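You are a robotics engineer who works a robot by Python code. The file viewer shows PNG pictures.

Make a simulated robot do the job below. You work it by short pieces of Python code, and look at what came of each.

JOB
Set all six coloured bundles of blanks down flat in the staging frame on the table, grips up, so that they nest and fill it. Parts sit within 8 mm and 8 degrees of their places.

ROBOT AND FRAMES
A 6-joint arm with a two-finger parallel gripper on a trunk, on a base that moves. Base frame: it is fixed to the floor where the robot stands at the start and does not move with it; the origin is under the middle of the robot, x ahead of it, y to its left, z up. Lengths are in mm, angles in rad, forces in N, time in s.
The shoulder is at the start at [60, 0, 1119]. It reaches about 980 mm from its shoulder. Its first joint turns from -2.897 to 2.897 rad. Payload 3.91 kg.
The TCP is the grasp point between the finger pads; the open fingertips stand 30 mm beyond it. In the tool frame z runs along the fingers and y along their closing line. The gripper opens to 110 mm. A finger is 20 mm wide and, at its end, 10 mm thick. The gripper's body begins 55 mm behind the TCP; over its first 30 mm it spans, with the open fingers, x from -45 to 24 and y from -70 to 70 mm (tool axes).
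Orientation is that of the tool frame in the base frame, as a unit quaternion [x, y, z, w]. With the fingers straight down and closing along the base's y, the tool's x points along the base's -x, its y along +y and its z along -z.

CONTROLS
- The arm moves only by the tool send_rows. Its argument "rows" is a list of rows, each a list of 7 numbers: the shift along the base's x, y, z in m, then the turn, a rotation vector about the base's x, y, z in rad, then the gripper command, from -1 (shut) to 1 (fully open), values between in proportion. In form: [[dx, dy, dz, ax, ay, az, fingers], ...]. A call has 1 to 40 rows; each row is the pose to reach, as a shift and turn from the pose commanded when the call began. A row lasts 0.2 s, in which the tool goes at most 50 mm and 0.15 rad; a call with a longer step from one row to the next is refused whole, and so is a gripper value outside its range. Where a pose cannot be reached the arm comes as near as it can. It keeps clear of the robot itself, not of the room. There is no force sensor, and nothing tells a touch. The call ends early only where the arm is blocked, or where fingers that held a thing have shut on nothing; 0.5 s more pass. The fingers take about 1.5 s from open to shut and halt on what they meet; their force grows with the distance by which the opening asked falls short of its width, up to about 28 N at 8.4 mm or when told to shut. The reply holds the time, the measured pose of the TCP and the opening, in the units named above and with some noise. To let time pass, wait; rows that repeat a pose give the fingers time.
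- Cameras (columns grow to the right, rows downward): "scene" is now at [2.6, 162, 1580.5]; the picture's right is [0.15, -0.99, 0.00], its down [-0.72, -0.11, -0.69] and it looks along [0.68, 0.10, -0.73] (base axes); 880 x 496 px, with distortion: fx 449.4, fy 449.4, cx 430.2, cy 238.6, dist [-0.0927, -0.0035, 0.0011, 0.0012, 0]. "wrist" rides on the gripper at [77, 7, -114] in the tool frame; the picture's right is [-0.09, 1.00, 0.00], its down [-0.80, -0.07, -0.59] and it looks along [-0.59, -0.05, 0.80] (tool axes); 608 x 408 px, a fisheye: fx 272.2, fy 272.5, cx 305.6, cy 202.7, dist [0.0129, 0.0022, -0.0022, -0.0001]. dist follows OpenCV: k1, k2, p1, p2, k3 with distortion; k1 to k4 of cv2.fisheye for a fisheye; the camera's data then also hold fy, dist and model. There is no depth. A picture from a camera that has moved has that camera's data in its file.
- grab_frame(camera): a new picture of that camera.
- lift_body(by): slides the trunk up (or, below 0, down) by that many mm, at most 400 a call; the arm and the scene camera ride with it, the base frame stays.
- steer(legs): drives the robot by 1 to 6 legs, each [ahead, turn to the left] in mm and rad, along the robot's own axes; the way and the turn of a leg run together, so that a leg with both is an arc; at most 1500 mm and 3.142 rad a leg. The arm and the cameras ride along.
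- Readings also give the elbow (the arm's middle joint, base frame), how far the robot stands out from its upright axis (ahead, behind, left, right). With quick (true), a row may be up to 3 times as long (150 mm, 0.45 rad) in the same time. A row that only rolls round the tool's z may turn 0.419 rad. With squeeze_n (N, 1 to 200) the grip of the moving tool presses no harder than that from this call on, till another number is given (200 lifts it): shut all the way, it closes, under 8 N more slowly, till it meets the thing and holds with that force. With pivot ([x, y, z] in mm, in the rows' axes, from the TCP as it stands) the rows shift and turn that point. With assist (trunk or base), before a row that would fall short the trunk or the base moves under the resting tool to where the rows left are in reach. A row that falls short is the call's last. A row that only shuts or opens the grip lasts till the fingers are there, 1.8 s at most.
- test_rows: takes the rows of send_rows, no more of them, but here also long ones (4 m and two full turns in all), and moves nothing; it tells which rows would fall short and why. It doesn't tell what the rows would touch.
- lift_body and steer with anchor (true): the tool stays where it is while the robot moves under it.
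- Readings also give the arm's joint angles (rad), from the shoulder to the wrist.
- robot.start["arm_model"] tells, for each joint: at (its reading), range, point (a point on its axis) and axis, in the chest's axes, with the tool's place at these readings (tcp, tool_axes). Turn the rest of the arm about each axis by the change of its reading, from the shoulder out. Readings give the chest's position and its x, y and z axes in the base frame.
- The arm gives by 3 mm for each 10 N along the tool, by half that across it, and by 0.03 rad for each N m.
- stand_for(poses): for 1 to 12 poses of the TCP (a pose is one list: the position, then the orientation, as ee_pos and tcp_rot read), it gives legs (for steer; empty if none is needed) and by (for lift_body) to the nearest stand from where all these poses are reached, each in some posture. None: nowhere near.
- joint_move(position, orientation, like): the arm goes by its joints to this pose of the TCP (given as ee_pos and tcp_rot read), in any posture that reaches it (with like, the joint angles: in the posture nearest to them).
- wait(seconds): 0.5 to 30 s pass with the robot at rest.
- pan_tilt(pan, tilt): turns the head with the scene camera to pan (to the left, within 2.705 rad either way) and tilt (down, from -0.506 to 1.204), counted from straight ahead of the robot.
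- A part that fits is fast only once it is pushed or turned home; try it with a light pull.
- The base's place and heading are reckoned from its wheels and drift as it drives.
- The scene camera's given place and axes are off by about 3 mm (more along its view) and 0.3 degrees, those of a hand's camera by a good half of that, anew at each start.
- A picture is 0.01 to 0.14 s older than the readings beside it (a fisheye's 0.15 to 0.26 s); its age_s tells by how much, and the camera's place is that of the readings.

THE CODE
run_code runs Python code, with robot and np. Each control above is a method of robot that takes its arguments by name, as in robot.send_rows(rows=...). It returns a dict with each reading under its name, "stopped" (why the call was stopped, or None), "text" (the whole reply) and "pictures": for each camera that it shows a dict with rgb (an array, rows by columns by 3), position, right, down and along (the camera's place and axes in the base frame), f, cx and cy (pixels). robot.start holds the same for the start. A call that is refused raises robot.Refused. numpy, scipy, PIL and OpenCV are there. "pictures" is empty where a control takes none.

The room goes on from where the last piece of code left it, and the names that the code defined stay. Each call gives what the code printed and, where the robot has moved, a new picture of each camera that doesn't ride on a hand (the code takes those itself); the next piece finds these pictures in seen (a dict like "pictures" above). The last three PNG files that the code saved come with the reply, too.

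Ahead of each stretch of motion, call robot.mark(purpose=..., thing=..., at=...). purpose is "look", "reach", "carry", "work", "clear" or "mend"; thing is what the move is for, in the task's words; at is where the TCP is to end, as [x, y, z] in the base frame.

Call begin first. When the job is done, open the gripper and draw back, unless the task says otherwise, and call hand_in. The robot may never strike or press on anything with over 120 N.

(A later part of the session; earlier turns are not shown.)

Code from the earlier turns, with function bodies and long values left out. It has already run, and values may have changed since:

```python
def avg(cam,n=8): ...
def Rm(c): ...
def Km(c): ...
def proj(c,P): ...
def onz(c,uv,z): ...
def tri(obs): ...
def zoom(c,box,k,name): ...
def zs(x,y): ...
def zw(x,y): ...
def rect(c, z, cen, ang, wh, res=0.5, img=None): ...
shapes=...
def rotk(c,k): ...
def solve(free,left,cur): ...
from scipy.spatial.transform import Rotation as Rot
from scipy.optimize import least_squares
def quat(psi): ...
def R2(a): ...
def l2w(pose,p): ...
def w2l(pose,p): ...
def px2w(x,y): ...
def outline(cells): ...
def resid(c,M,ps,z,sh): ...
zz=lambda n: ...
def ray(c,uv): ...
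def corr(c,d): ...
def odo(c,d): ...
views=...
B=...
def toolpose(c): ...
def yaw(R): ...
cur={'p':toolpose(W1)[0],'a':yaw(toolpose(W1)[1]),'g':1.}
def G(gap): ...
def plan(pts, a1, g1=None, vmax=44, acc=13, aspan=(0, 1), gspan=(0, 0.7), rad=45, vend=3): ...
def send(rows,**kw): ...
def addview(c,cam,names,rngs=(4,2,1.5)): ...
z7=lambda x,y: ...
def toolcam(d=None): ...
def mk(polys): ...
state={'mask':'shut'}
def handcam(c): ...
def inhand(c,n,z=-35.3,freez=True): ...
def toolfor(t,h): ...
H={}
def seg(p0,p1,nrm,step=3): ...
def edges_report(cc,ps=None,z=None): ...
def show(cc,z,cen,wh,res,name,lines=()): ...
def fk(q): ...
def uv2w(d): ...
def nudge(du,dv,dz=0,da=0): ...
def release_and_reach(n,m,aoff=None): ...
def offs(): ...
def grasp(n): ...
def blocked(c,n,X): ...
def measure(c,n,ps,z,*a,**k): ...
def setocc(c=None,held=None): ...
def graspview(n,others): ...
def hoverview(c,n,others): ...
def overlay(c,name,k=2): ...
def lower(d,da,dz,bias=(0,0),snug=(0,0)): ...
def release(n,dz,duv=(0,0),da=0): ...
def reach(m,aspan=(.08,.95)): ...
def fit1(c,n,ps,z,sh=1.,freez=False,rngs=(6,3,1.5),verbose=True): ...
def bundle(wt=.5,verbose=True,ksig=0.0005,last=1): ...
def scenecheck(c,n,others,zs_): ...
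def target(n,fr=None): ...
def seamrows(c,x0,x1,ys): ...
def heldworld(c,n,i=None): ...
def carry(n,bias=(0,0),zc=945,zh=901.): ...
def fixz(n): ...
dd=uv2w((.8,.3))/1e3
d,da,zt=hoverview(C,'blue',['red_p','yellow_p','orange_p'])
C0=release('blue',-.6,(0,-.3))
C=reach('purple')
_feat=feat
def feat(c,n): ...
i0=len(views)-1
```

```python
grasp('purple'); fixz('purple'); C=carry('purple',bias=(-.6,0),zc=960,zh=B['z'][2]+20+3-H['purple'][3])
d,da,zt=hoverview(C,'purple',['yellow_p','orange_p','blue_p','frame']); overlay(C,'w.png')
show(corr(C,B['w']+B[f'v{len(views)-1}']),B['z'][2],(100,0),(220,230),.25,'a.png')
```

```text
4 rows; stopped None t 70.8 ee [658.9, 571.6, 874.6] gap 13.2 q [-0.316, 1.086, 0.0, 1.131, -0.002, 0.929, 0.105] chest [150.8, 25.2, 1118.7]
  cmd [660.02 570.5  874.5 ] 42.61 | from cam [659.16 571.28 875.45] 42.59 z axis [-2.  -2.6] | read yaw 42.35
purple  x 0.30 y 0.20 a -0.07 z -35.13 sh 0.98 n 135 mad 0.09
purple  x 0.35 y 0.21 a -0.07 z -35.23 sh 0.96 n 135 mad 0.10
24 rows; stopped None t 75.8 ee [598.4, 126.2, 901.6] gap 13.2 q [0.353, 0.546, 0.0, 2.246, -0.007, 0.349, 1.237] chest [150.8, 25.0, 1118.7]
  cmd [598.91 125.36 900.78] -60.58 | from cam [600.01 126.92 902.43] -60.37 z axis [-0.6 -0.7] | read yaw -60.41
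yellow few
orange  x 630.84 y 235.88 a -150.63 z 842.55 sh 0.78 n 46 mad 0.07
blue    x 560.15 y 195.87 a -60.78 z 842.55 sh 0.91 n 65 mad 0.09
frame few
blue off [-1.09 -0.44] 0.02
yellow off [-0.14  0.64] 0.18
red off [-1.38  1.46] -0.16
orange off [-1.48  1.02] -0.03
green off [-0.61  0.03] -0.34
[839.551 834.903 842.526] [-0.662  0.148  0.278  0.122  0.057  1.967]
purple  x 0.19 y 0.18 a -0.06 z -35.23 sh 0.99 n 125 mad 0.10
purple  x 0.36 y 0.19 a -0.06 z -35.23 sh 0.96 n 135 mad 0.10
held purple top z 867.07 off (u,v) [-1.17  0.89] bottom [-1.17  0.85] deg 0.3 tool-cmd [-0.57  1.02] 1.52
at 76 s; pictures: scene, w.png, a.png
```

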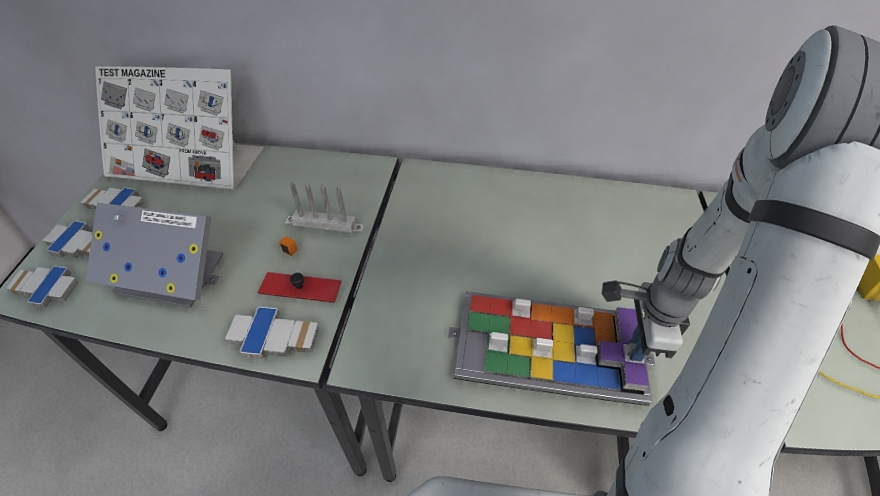

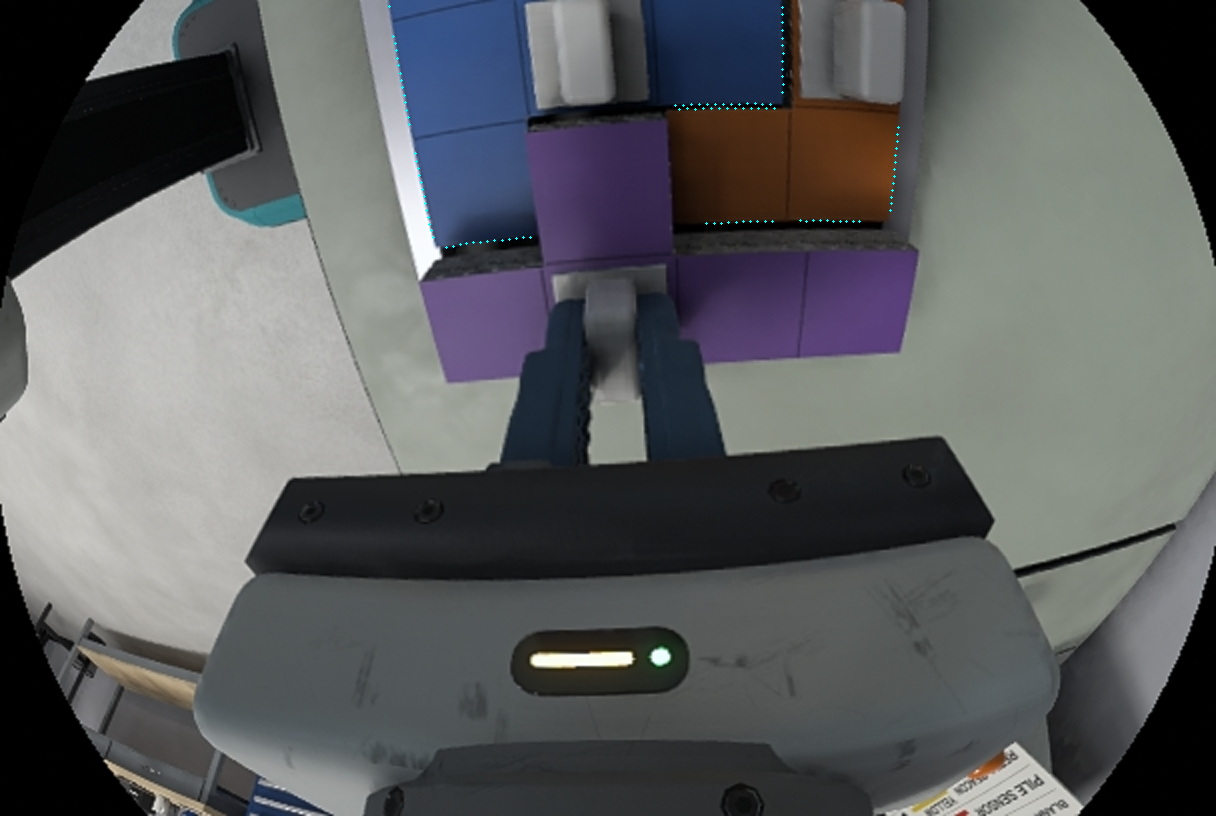

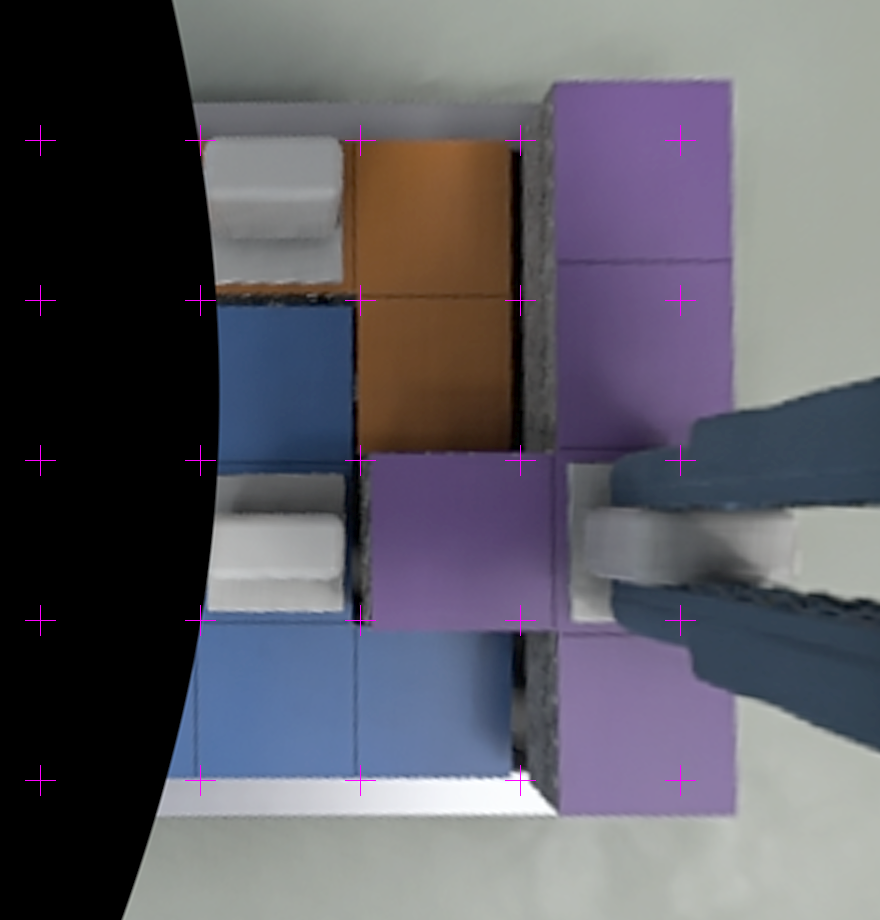

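```python
C=send(lower(uv2w((0,.05)),np.radians(.2),cur['p'][2]-878.4)); zoom(C,(0,0,608,408),2,'w.png')
d,da,zt=hoverview(C,'purple',['orange_p','blue_p'])
```

```text
7 rows; stopped None t 77.5 ee [600.4, 126.4, 883.8] gap 14.4 q [0.353, 0.595, 0.0, 2.229, -0.01, 0.332, 1.253] chest [150.6, 25.1, 1119.6]
  cmd [598.86 125.34 878.4 ] -60.78 | from cam [599.67 127.2  885.3 ] -60.95 z axis [-14.1  -3.3] | read yaw -61.18
orange  x 629.21 y 236.22 a -150.69 z 842.53 sh 0.90 n 52 mad 0.05
blue    x 558.76 y 195.96 a -60.75 z 842.53 sh 1.09 n 51 mad 0.02
blue off [-1.12 -0.45] 0.01
yellow off [-0.16  0.64] 0.17
red off [-1.39  1.46] -0.16
orange off [-1.52  0.99] -0.05
green off [-0.61  0.03] -0.34
[839.531 834.887 842.508] [ 0.26   0.899  0.323  0.679 -0.524  0.415]
purple  x 0.08 y 0.41 a 1.28 z -35.23 sh 1.16 n 102 mad 0.19
purple  x 0.37 y 0.20 a -0.07 z -35.23 sh 0.97 n 135 mad 0.10
held purple top z 850.39 off (u,v) [-0.88  1.27] bottom [-0.95  0.99] deg -0.34 tool-cmd [-0.2   1.85] 7.22
at 77 s; pictures: scene, w.png
```

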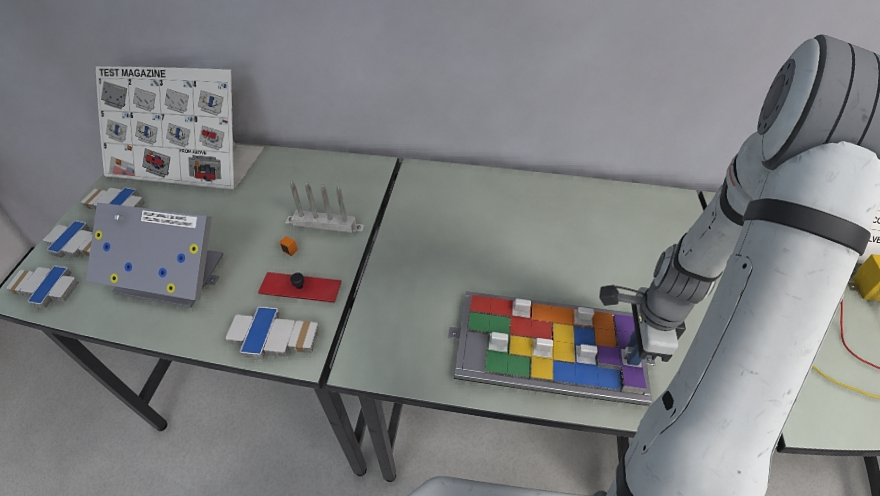

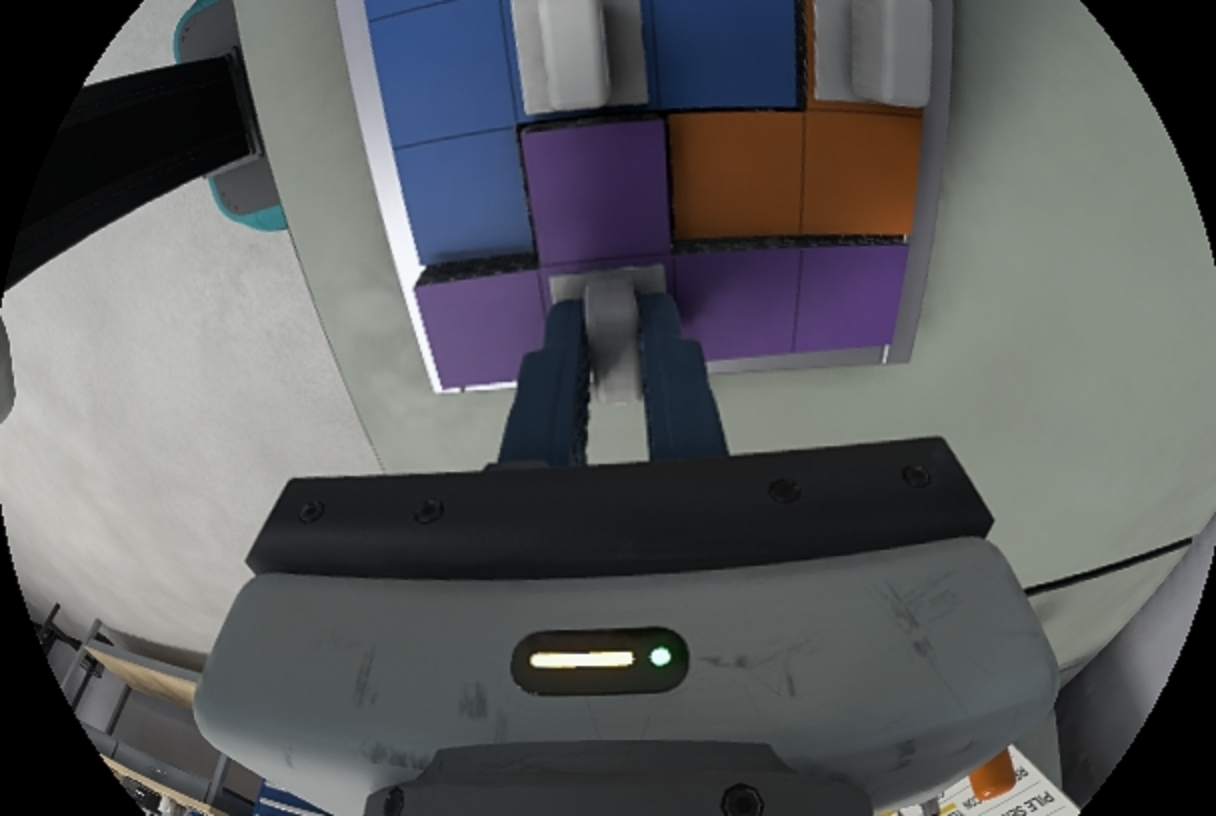

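```python
def fit6(c,n,x0):
    # x: u,v,z,yaw, tilt about u, tilt about v  (frame axes)
    fr=B['frame']; Rf=Rot.from_euler('z',fr[2]-np.pi/2).as_matrix()
    def T(x):
        R=Rf@Rot.from_rotvec([x[4],x[5],0]).as_matrix()@Rot.from_euler('z',x[3]).as_matrix()
        return R,np.r_[l2w(fr,x[:2]),x[2]]
    def cam(x):
        R,p=T(x); q=dict(c); q['position']=R.T@(c['position']-p)
        for k in('right','down','along'): q[k]=R.T@c[k]
        return q
    x=np.array(x0,float); I=np.array([0,0,np.pi/2])
    for rg in(6,3,1.5):
        M=measure(cam(x),n,I,0,.95,rg)
        x=least_squares(lambda y:resid(cam(y),M,I,0,.95),x,loss='soft_l1',f_scale=.3,x_scale=[1,1,1,.01,.01,.01]).x
    R,p=T(x); print(x[:3],np.degrees(x[3:]),len(M),np.median(abs(resid(cam(x),M,I,0,.95))))
    for nm,q in dict(nearL=(59.05,-19.05),nearR=(59.05,19.05),farL=(-99.05,-19.05),farR=(-99.05,19.05),stubN=(19.05,-59.05),stubF=(-19.05,-59.05)).items():
        X=p+R@[*q,-20]; print(nm,'bottom',w2l(fr,X[:2]).round(2),X[2].round(1))
state['mask']='shut'
cc=corr(C,B['w']+B[f'v{len(views)-1}'])
fit6(cc,'purple',[139,-19,850,-np.pi/2,-.06,0])
show(cc,B['z'][1],(120,0),(150,210),.2,'a.png')
S=avg('scene'); zoom(S,(570,290,670,410),9,'w.png')
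```

```text
[138.834 -19.403 851.087] [-90.433  -4.349   0.225] 133 0.09660203433992538
nearL bottom [119.27 -79.65] 835.7
nearR bottom [157.37 -79.94] 835.6
farL bottom [120.44  77.99] 823.7
farR bottom [158.54  77.7 ] 823.6
stubN bottom [ 79.57 -39.46] 832.8
stubF bottom [79.85 -1.47] 829.9
at 77 s; pictures: a.png, w.png
```

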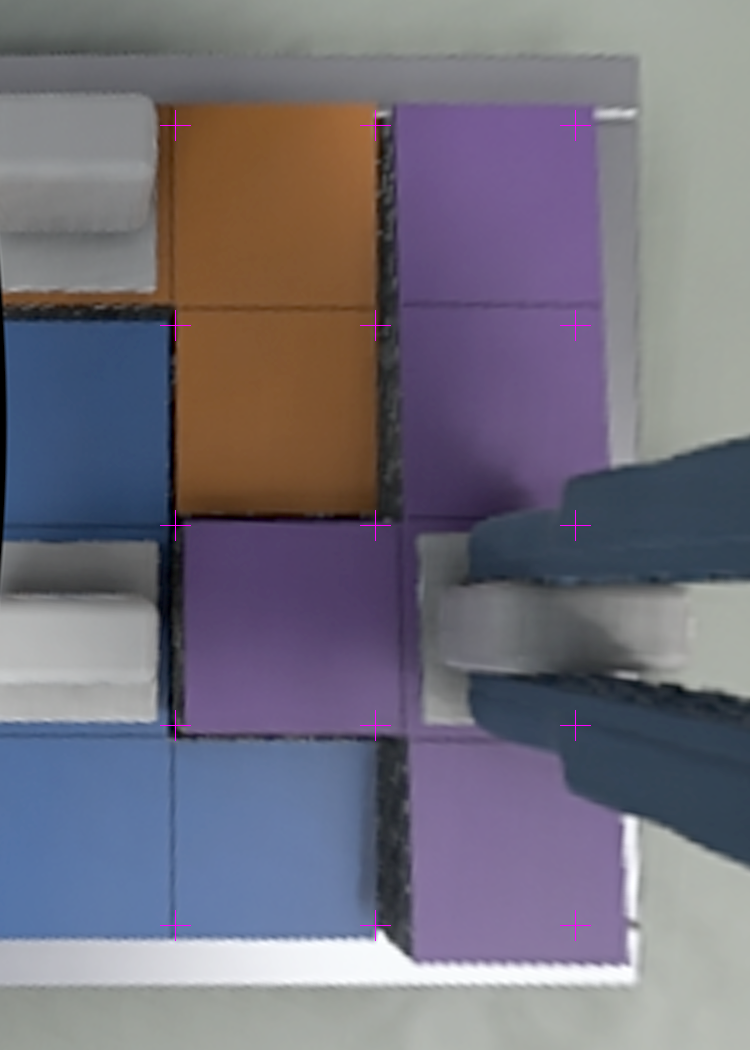

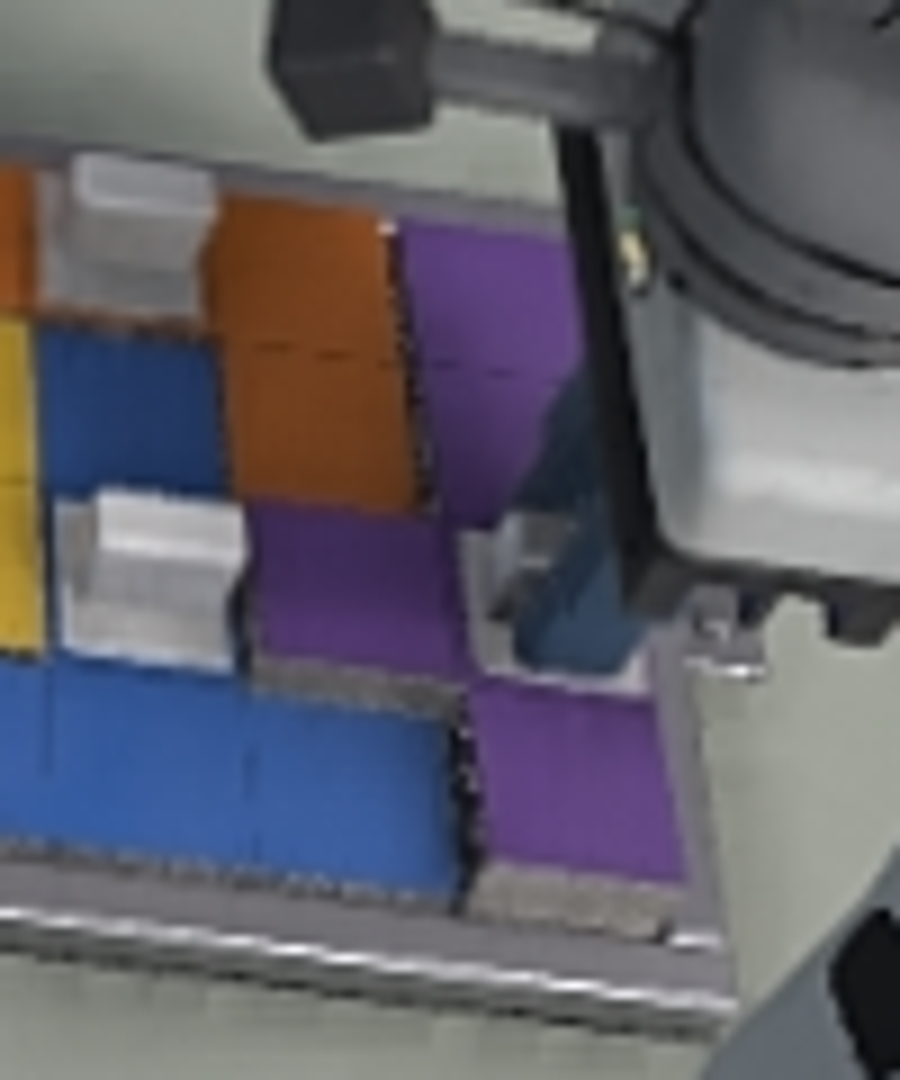

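```python
dd=uv2w((0,1.0))/1e3
robot.mark(purpose='mend',thing='purple bundle of blanks',at=[float(cur['p'][0]+dd[0]*1e3),float(cur['p'][1]+dd[1]*1e3),878])
C=send([[0,0,.005,0,0,0,-1],[dd[0]*.4,dd[1]*.4,.0105,0,0,0,-1],[dd[0],dd[1],.0135,0,0,0,-1],[dd[0],dd[1],.0142,0,0,0,-1]])
d,da,zt=hoverview(C,'purple',['orange_p','blue_p'])
cc=corr(C,B['w']+B[f'v{len(views)-1}'])
fit6(cc,'purple',[139,-19,857,-np.pi/2,0,0])
show(cc,835.5,(120,0),(150,210),.2,'a.png')
```

```text
4 rows; stopped None t 78.7 ee [599.5, 126.8, 893.5] gap 13.3 q [0.353, 0.569, 0.0, 2.241, -0.007, 0.333, 1.248] chest [151.0, 25.0, 1119.4]
  cmd [599.73 125.83 892.6 ] -60.78 | from cam [599.88 126.57 893.4 ] -60.85 z axis [0.7 0.4] | read yaw -60.83
orange  x 630.07 y 235.93 a -150.50 z 842.51 sh 0.75 n 51 mad 0.10
blue    x 559.18 y 195.91 a -60.77 z 842.51 sh 0.78 n 62 mad 0.08
blue off [-1.14 -0.46] -0.03
yellow off [-0.17  0.65] 0.17
red off [-1.39  1.46] -0.16
orange off [-1.5   0.99] -0.05
green off [-0.61  0.03] -0.34
[839.522 834.883 842.507] [-0.012  0.116  0.707  0.477 -0.157  1.21 ]
purple  x 0.53 y 0.09 a 0.04 z -35.23 sh 0.88 n 129 mad 0.19
purple  x 0.38 y 0.20 a -0.07 z -35.23 sh 0.97 n 135 mad 0.09
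held purple top z 857.7 off (u,v) [-0.54  1.34] bottom [-0.53  1.34] deg -0.21 tool-cmd [-0.01  0.44] 0.33
[139.286 -18.732 858.494] [-90.292  -0.511   0.137] 130 0.0969927170481404
nearL bottom [119.89 -77.86] 839.1
nearR bottom [157.99 -78.05] 839.0
farL bottom [120.69  80.23] 837.7
farR bottom [158.79  80.04] 837.6
stubN bottom [ 80.09 -37.66] 838.8
stubF bottom [80.29  0.44] 838.5
at 79 s; pictures: scene, a.png
```

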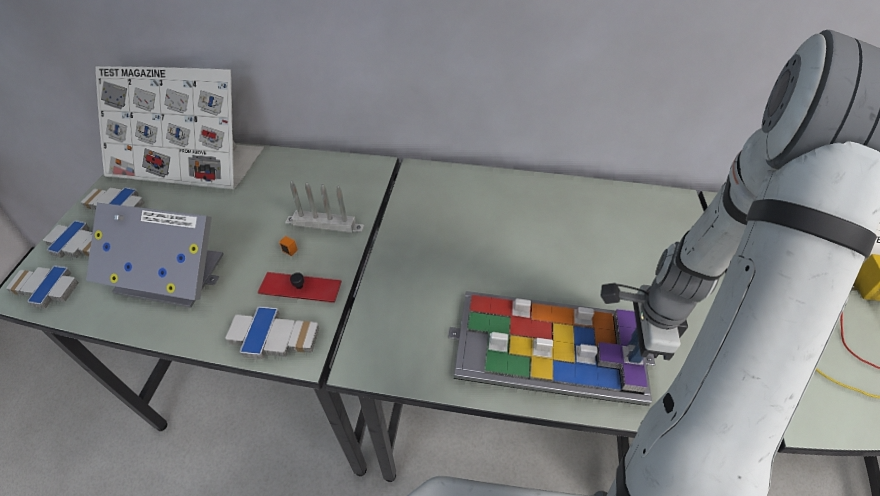

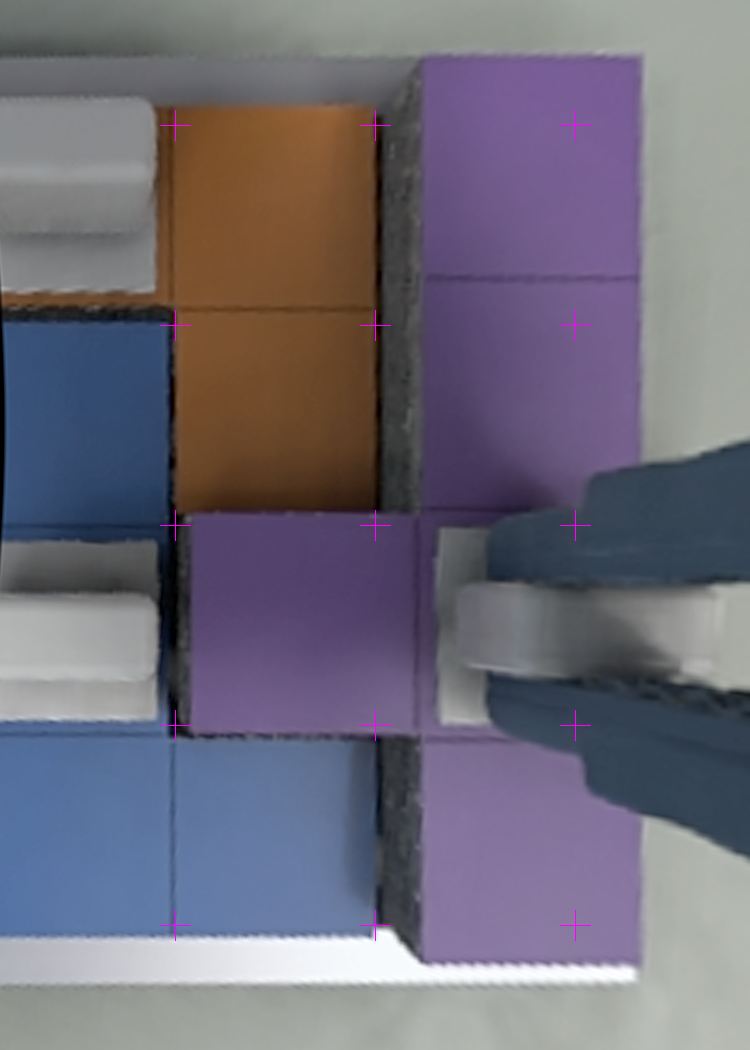

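```python
C=send([[0,0,-k/1e3,0,0,0,-1] for k in(1.2,2.8,4.5,6.5,9,11.8,13.5,14.2)]); zoom(C,(0,0,608,408),2,'w.png')
d,da,zt=hoverview(C,'purple',['orange_p','blue_p'])
cc=corr(C,B['w']+B[f'v{len(views)-1}'])
fit6(cc,'purple',[139,-19,844,-np.pi/2,0,0])
```

```text
8 rows; stopped None t 80.4 ee [599.6, 125.6, 879.3] gap 13.3 q [0.353, 0.606, 0.0, 2.238, -0.009, 0.3, 1.248] chest [151.1, 25.1, 1119.4]
  cmd [599.73 125.83 878.4 ] -60.78 | from cam [600.08 125.72 879.39] -60.83 z axis [ 0.5 -1.1] | read yaw -60.83
orange  x 629.88 y 235.15 a -150.73 z 842.51 sh 0.99 n 65 mad 0.09
blue    x 559.59 y 195.04 a -60.83 z 842.51 sh 1.14 n 76 mad 0.11
blue off [-1.14 -0.45] -0.04
yellow off [-0.16  0.65] 0.17
red off [-1.39  1.46] -0.16
orange off [-1.49  0.97] -0.07
green off [-0.61  0.03] -0.34
[839.513 834.883 842.499] [ 0.259  0.273 -0.632 -0.328  0.17   1.295]
purple  x 0.59 y 0.03 a 0.04 z -35.23 sh 0.75 n 135 mad 0.19
purple  x 0.37 y 0.21 a -0.07 z -35.23 sh 0.97 n 135 mad 0.10
held purple top z 844.81 off (u,v) [-0.42  1.38] bottom [-0.4   1.36] deg -0.19 tool-cmd [0.1 0.5] 1.64
[139.324 -18.753 845.804] [-90.189  -0.369   0.129] 135 0.09918932784575724
nearL bottom [120.03 -77.87] 826.2
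nearR bottom [158.13 -77.99] 826.1
farL bottom [120.56  80.23] 825.2
farR bottom [158.66  80.1 ] 825.1
stubN bottom [ 80.17 -37.74] 826.1
stubF bottom [80.29  0.36] 825.8
at 80 s; pictures: scene, w.png
```

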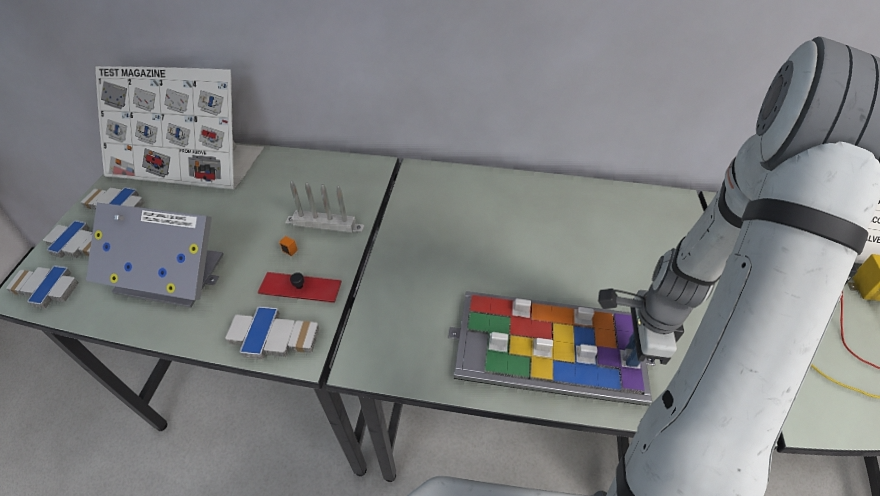

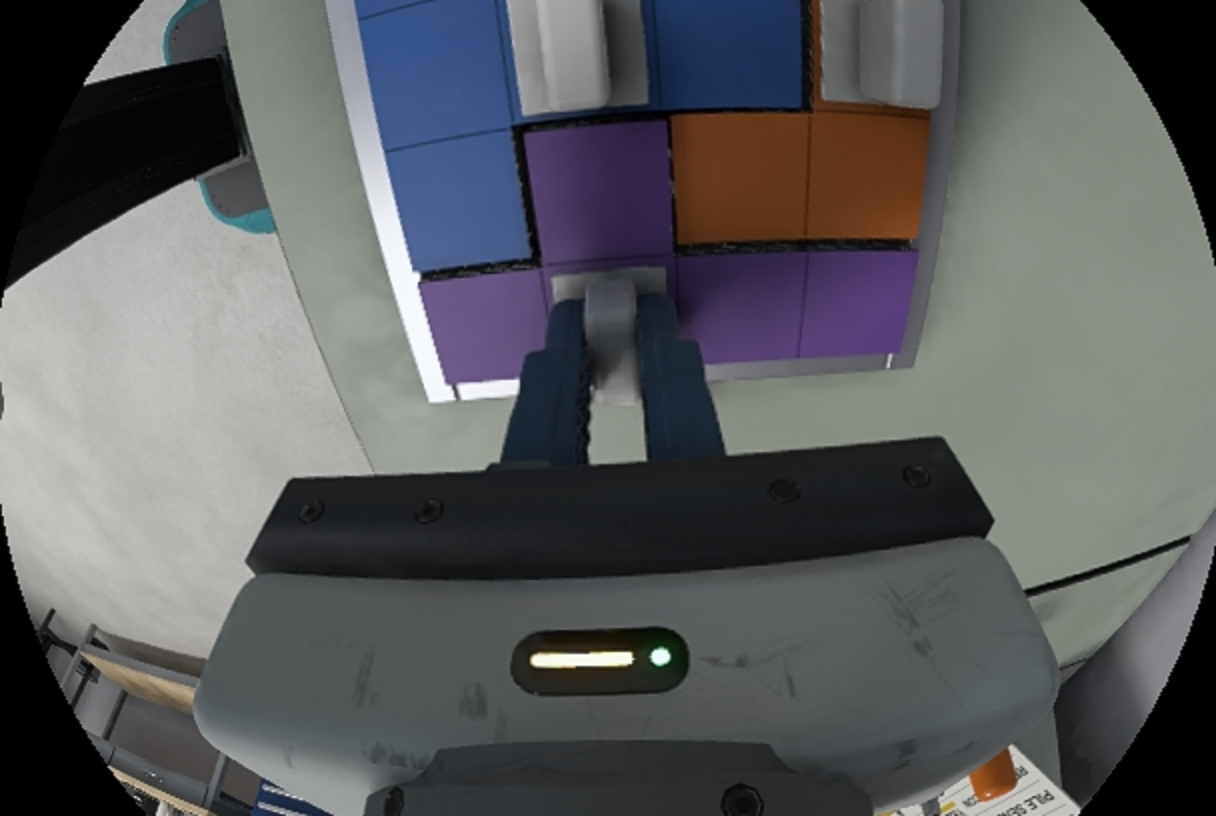

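```python
C0=release('purple',-2.)
e=cur['p'][:2]+uv2w((40,20))
robot.mark(purpose='clear',thing='purple bundle of blanks',at=[float(e[0]),float(e[1]),1040])
C=send(plan([[*cur['p'][:2],960],[*e,1040]],cur['a'],1.,gspan=(.2,1)))
zoom(C,(0,0,608,408),2,'w.png')
S=avg('scene'); zoom(S,(435,270,675,420),6,'a.png')
B['purple_p']=target('purple',B['frame']); setocc()
state['mask']='half'; addview(C0,'w',['orange_p','blue_p','purple_p']); i0=len(views)-1; bundle(verbose=False); offs()
fit6(corr(C0,B['w']+B[f'v{i0}']),'purple',[139,-19,843,-np.pi/2,0,0])
cs=corr(S,B['s'])
for n in shapes:
    t=target(n,B['frame']); x,M=fit1(cs,n,B[n+'_p'],B['z'][2],rngs=(2,1.5),verbose=False)
    print('scene',n,(w2l(B['frame'],x[:2])-w2l(B['frame'],t[:2])).round(1),np.degrees(x[2]-t[2]).round(1),len(M))
show(cs,B['z'][2],(0,0),(380,230),.3,'b.png')
```

```text
2 rows; stopped None t 81.1 ee [600.2, 125.9, 877.5] gap 30.3 q [0.353, 0.611, 0.0, 2.236, -0.009, 0.295, 1.248] chest [150.9, 25.0, 1119.4]
  cmd [599.73 125.83 876.4 ] -60.78 | from cam [600.72 126.01 877.02] -60.89 z axis [-0.2 -1.7] | read yaw -60.83
8 rows; stopped None t 83.5 ee [634.9, 100.7, 1041.4] gap 110.1 q [0.426, 0.298, 0.0, 2.089, 0.0, 0.749, 1.168] chest [151.0, 25.0, 1119.4]
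  cmd [ 636.77  100.76 1040.  ] -60.78 | from cam [ 636.14   99.21 1041.29] -60.77 z axis [6.6 0.4] | read yaw -61.02
orange  x 630.37 y 235.24 a -150.67 z 842.50 sh 0.80 n 65 mad 0.10
blue    x 559.55 y 195.12 a -60.89 z 842.50 sh 0.92 n 76 mad 0.10
purple  x 600.89 y 125.62 a -60.86 z 842.50 sh 0.83 n 119 mad 0.10
blue off [-1.15 -0.45] -0.08
purple off [-0.48  1.65] -0.12
yellow off [-0.16  0.65] 0.16
red off [-1.39  1.47] -0.16
orange off [-1.48  0.96] -0.08
green off [-0.61  0.03] -0.34
[139.475 -18.348 842.569] [-90.146  -0.04    0.244] 119 0.09550363171187572
nearL bottom [120.19 -77.36] 822.7
nearR bottom [158.29 -77.46] 822.5
farL bottom [120.59  80.74] 822.6
farR bottom [158.69  80.64] 822.4
stubN bottom [ 80.29 -37.26] 822.8
stubF bottom [80.39  0.84] 822.8
scene blue [-1.  -0.7] -0.2 130
scene purple [-0.3  1.6] 0.0 133
scene yellow [-0.5  0.2] -0.0 142
scene red [-2.2  2.5] 0.4 106
scene orange [-1.2  1.3] -0.3 125
scene green [-1.1 -0. ] -0.1 130
at 84 s; pictures: scene, w.png, a.png, b.png
```

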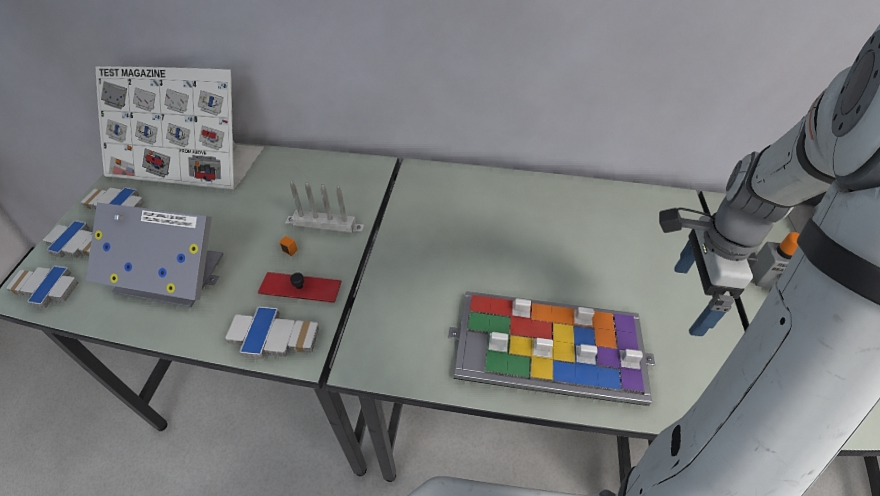

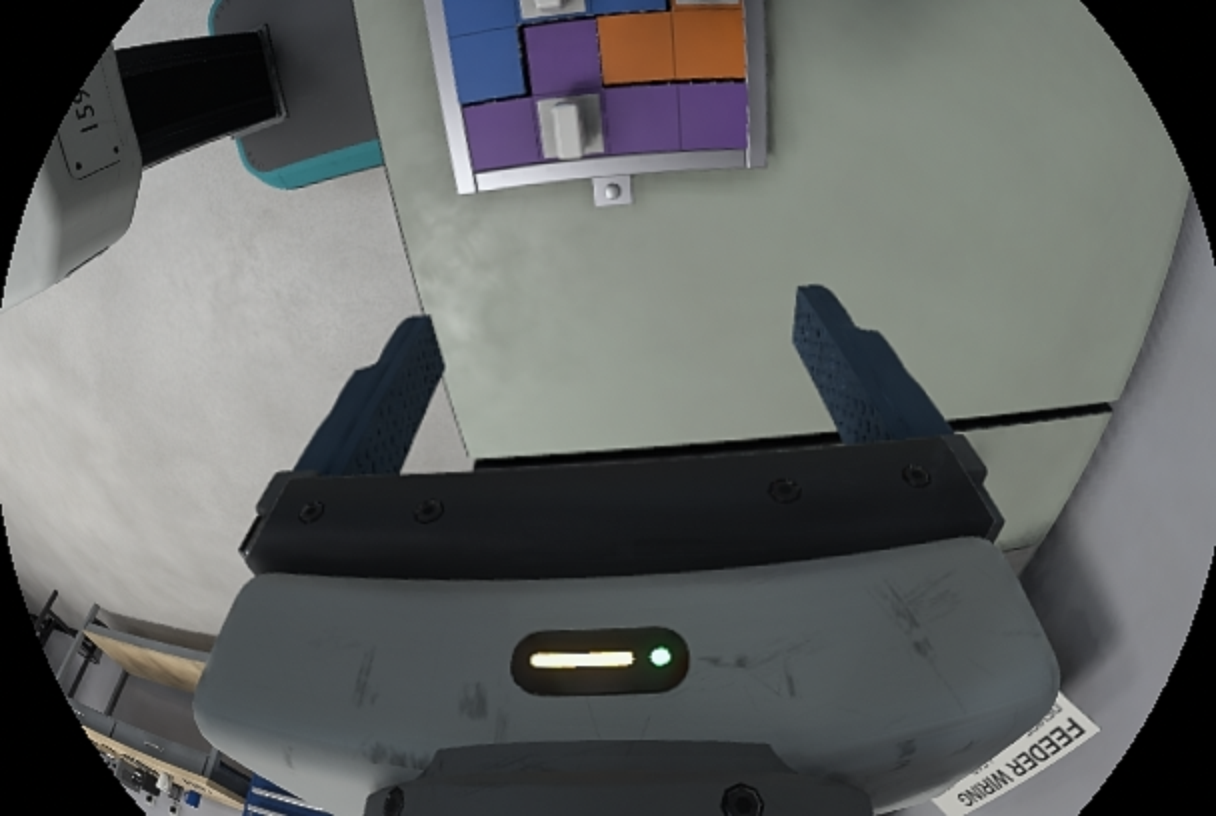

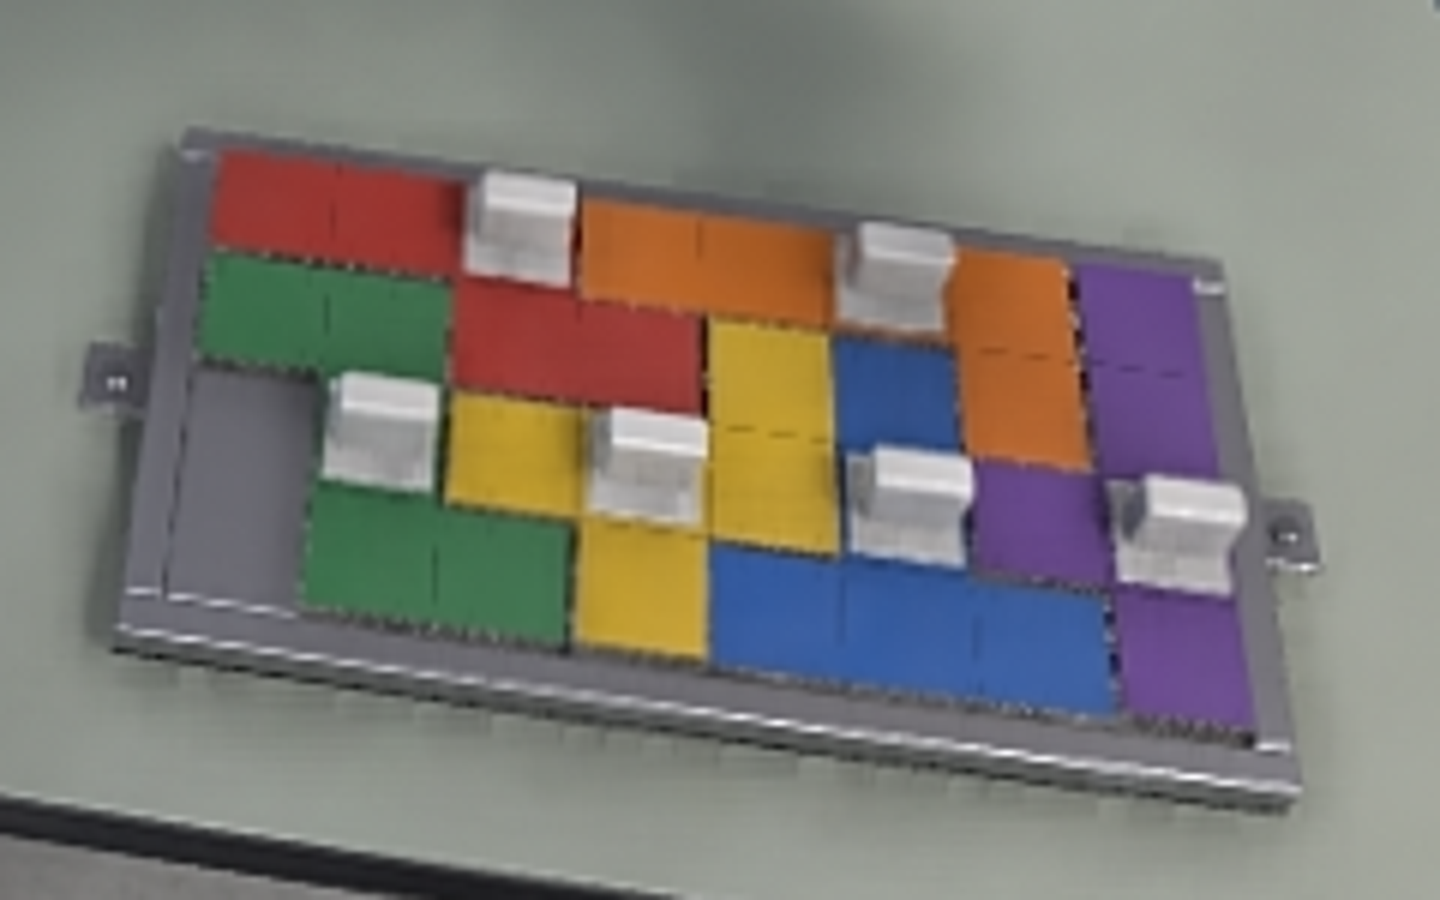

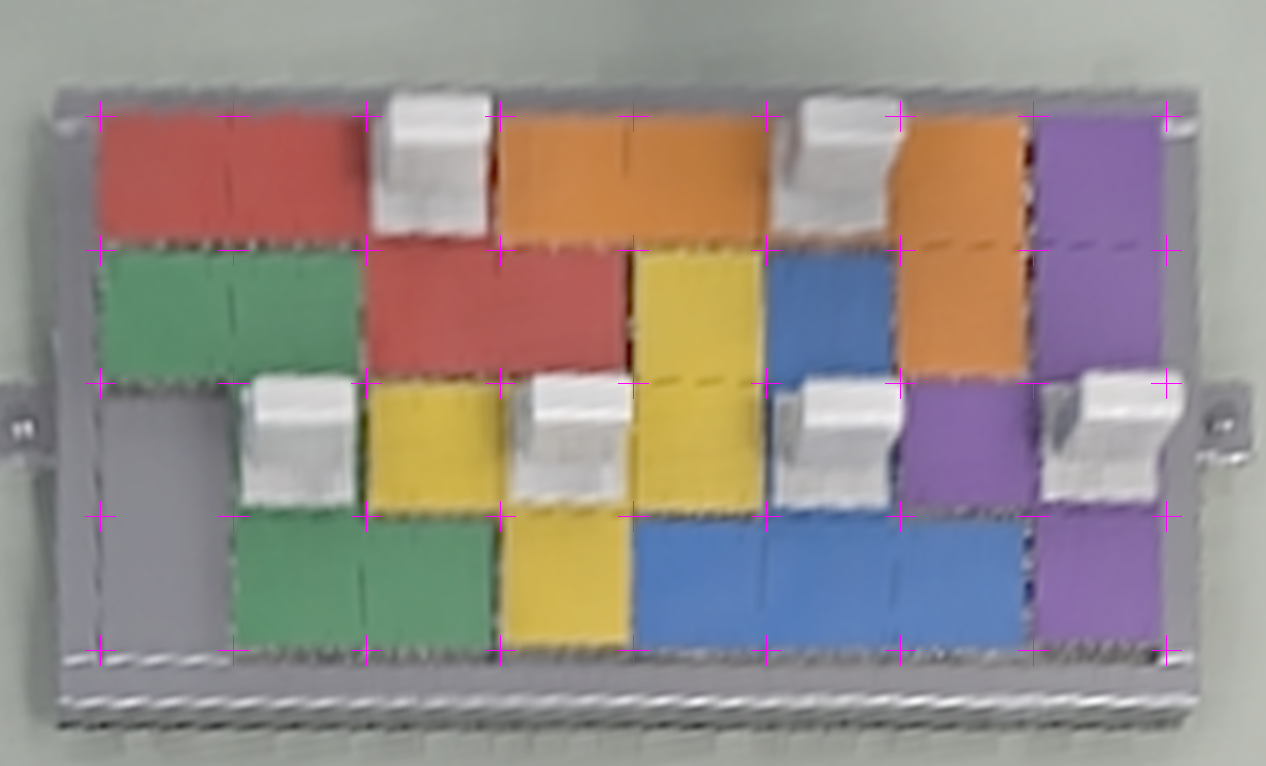

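Request:
hand_in()

```text
Handed in.
```

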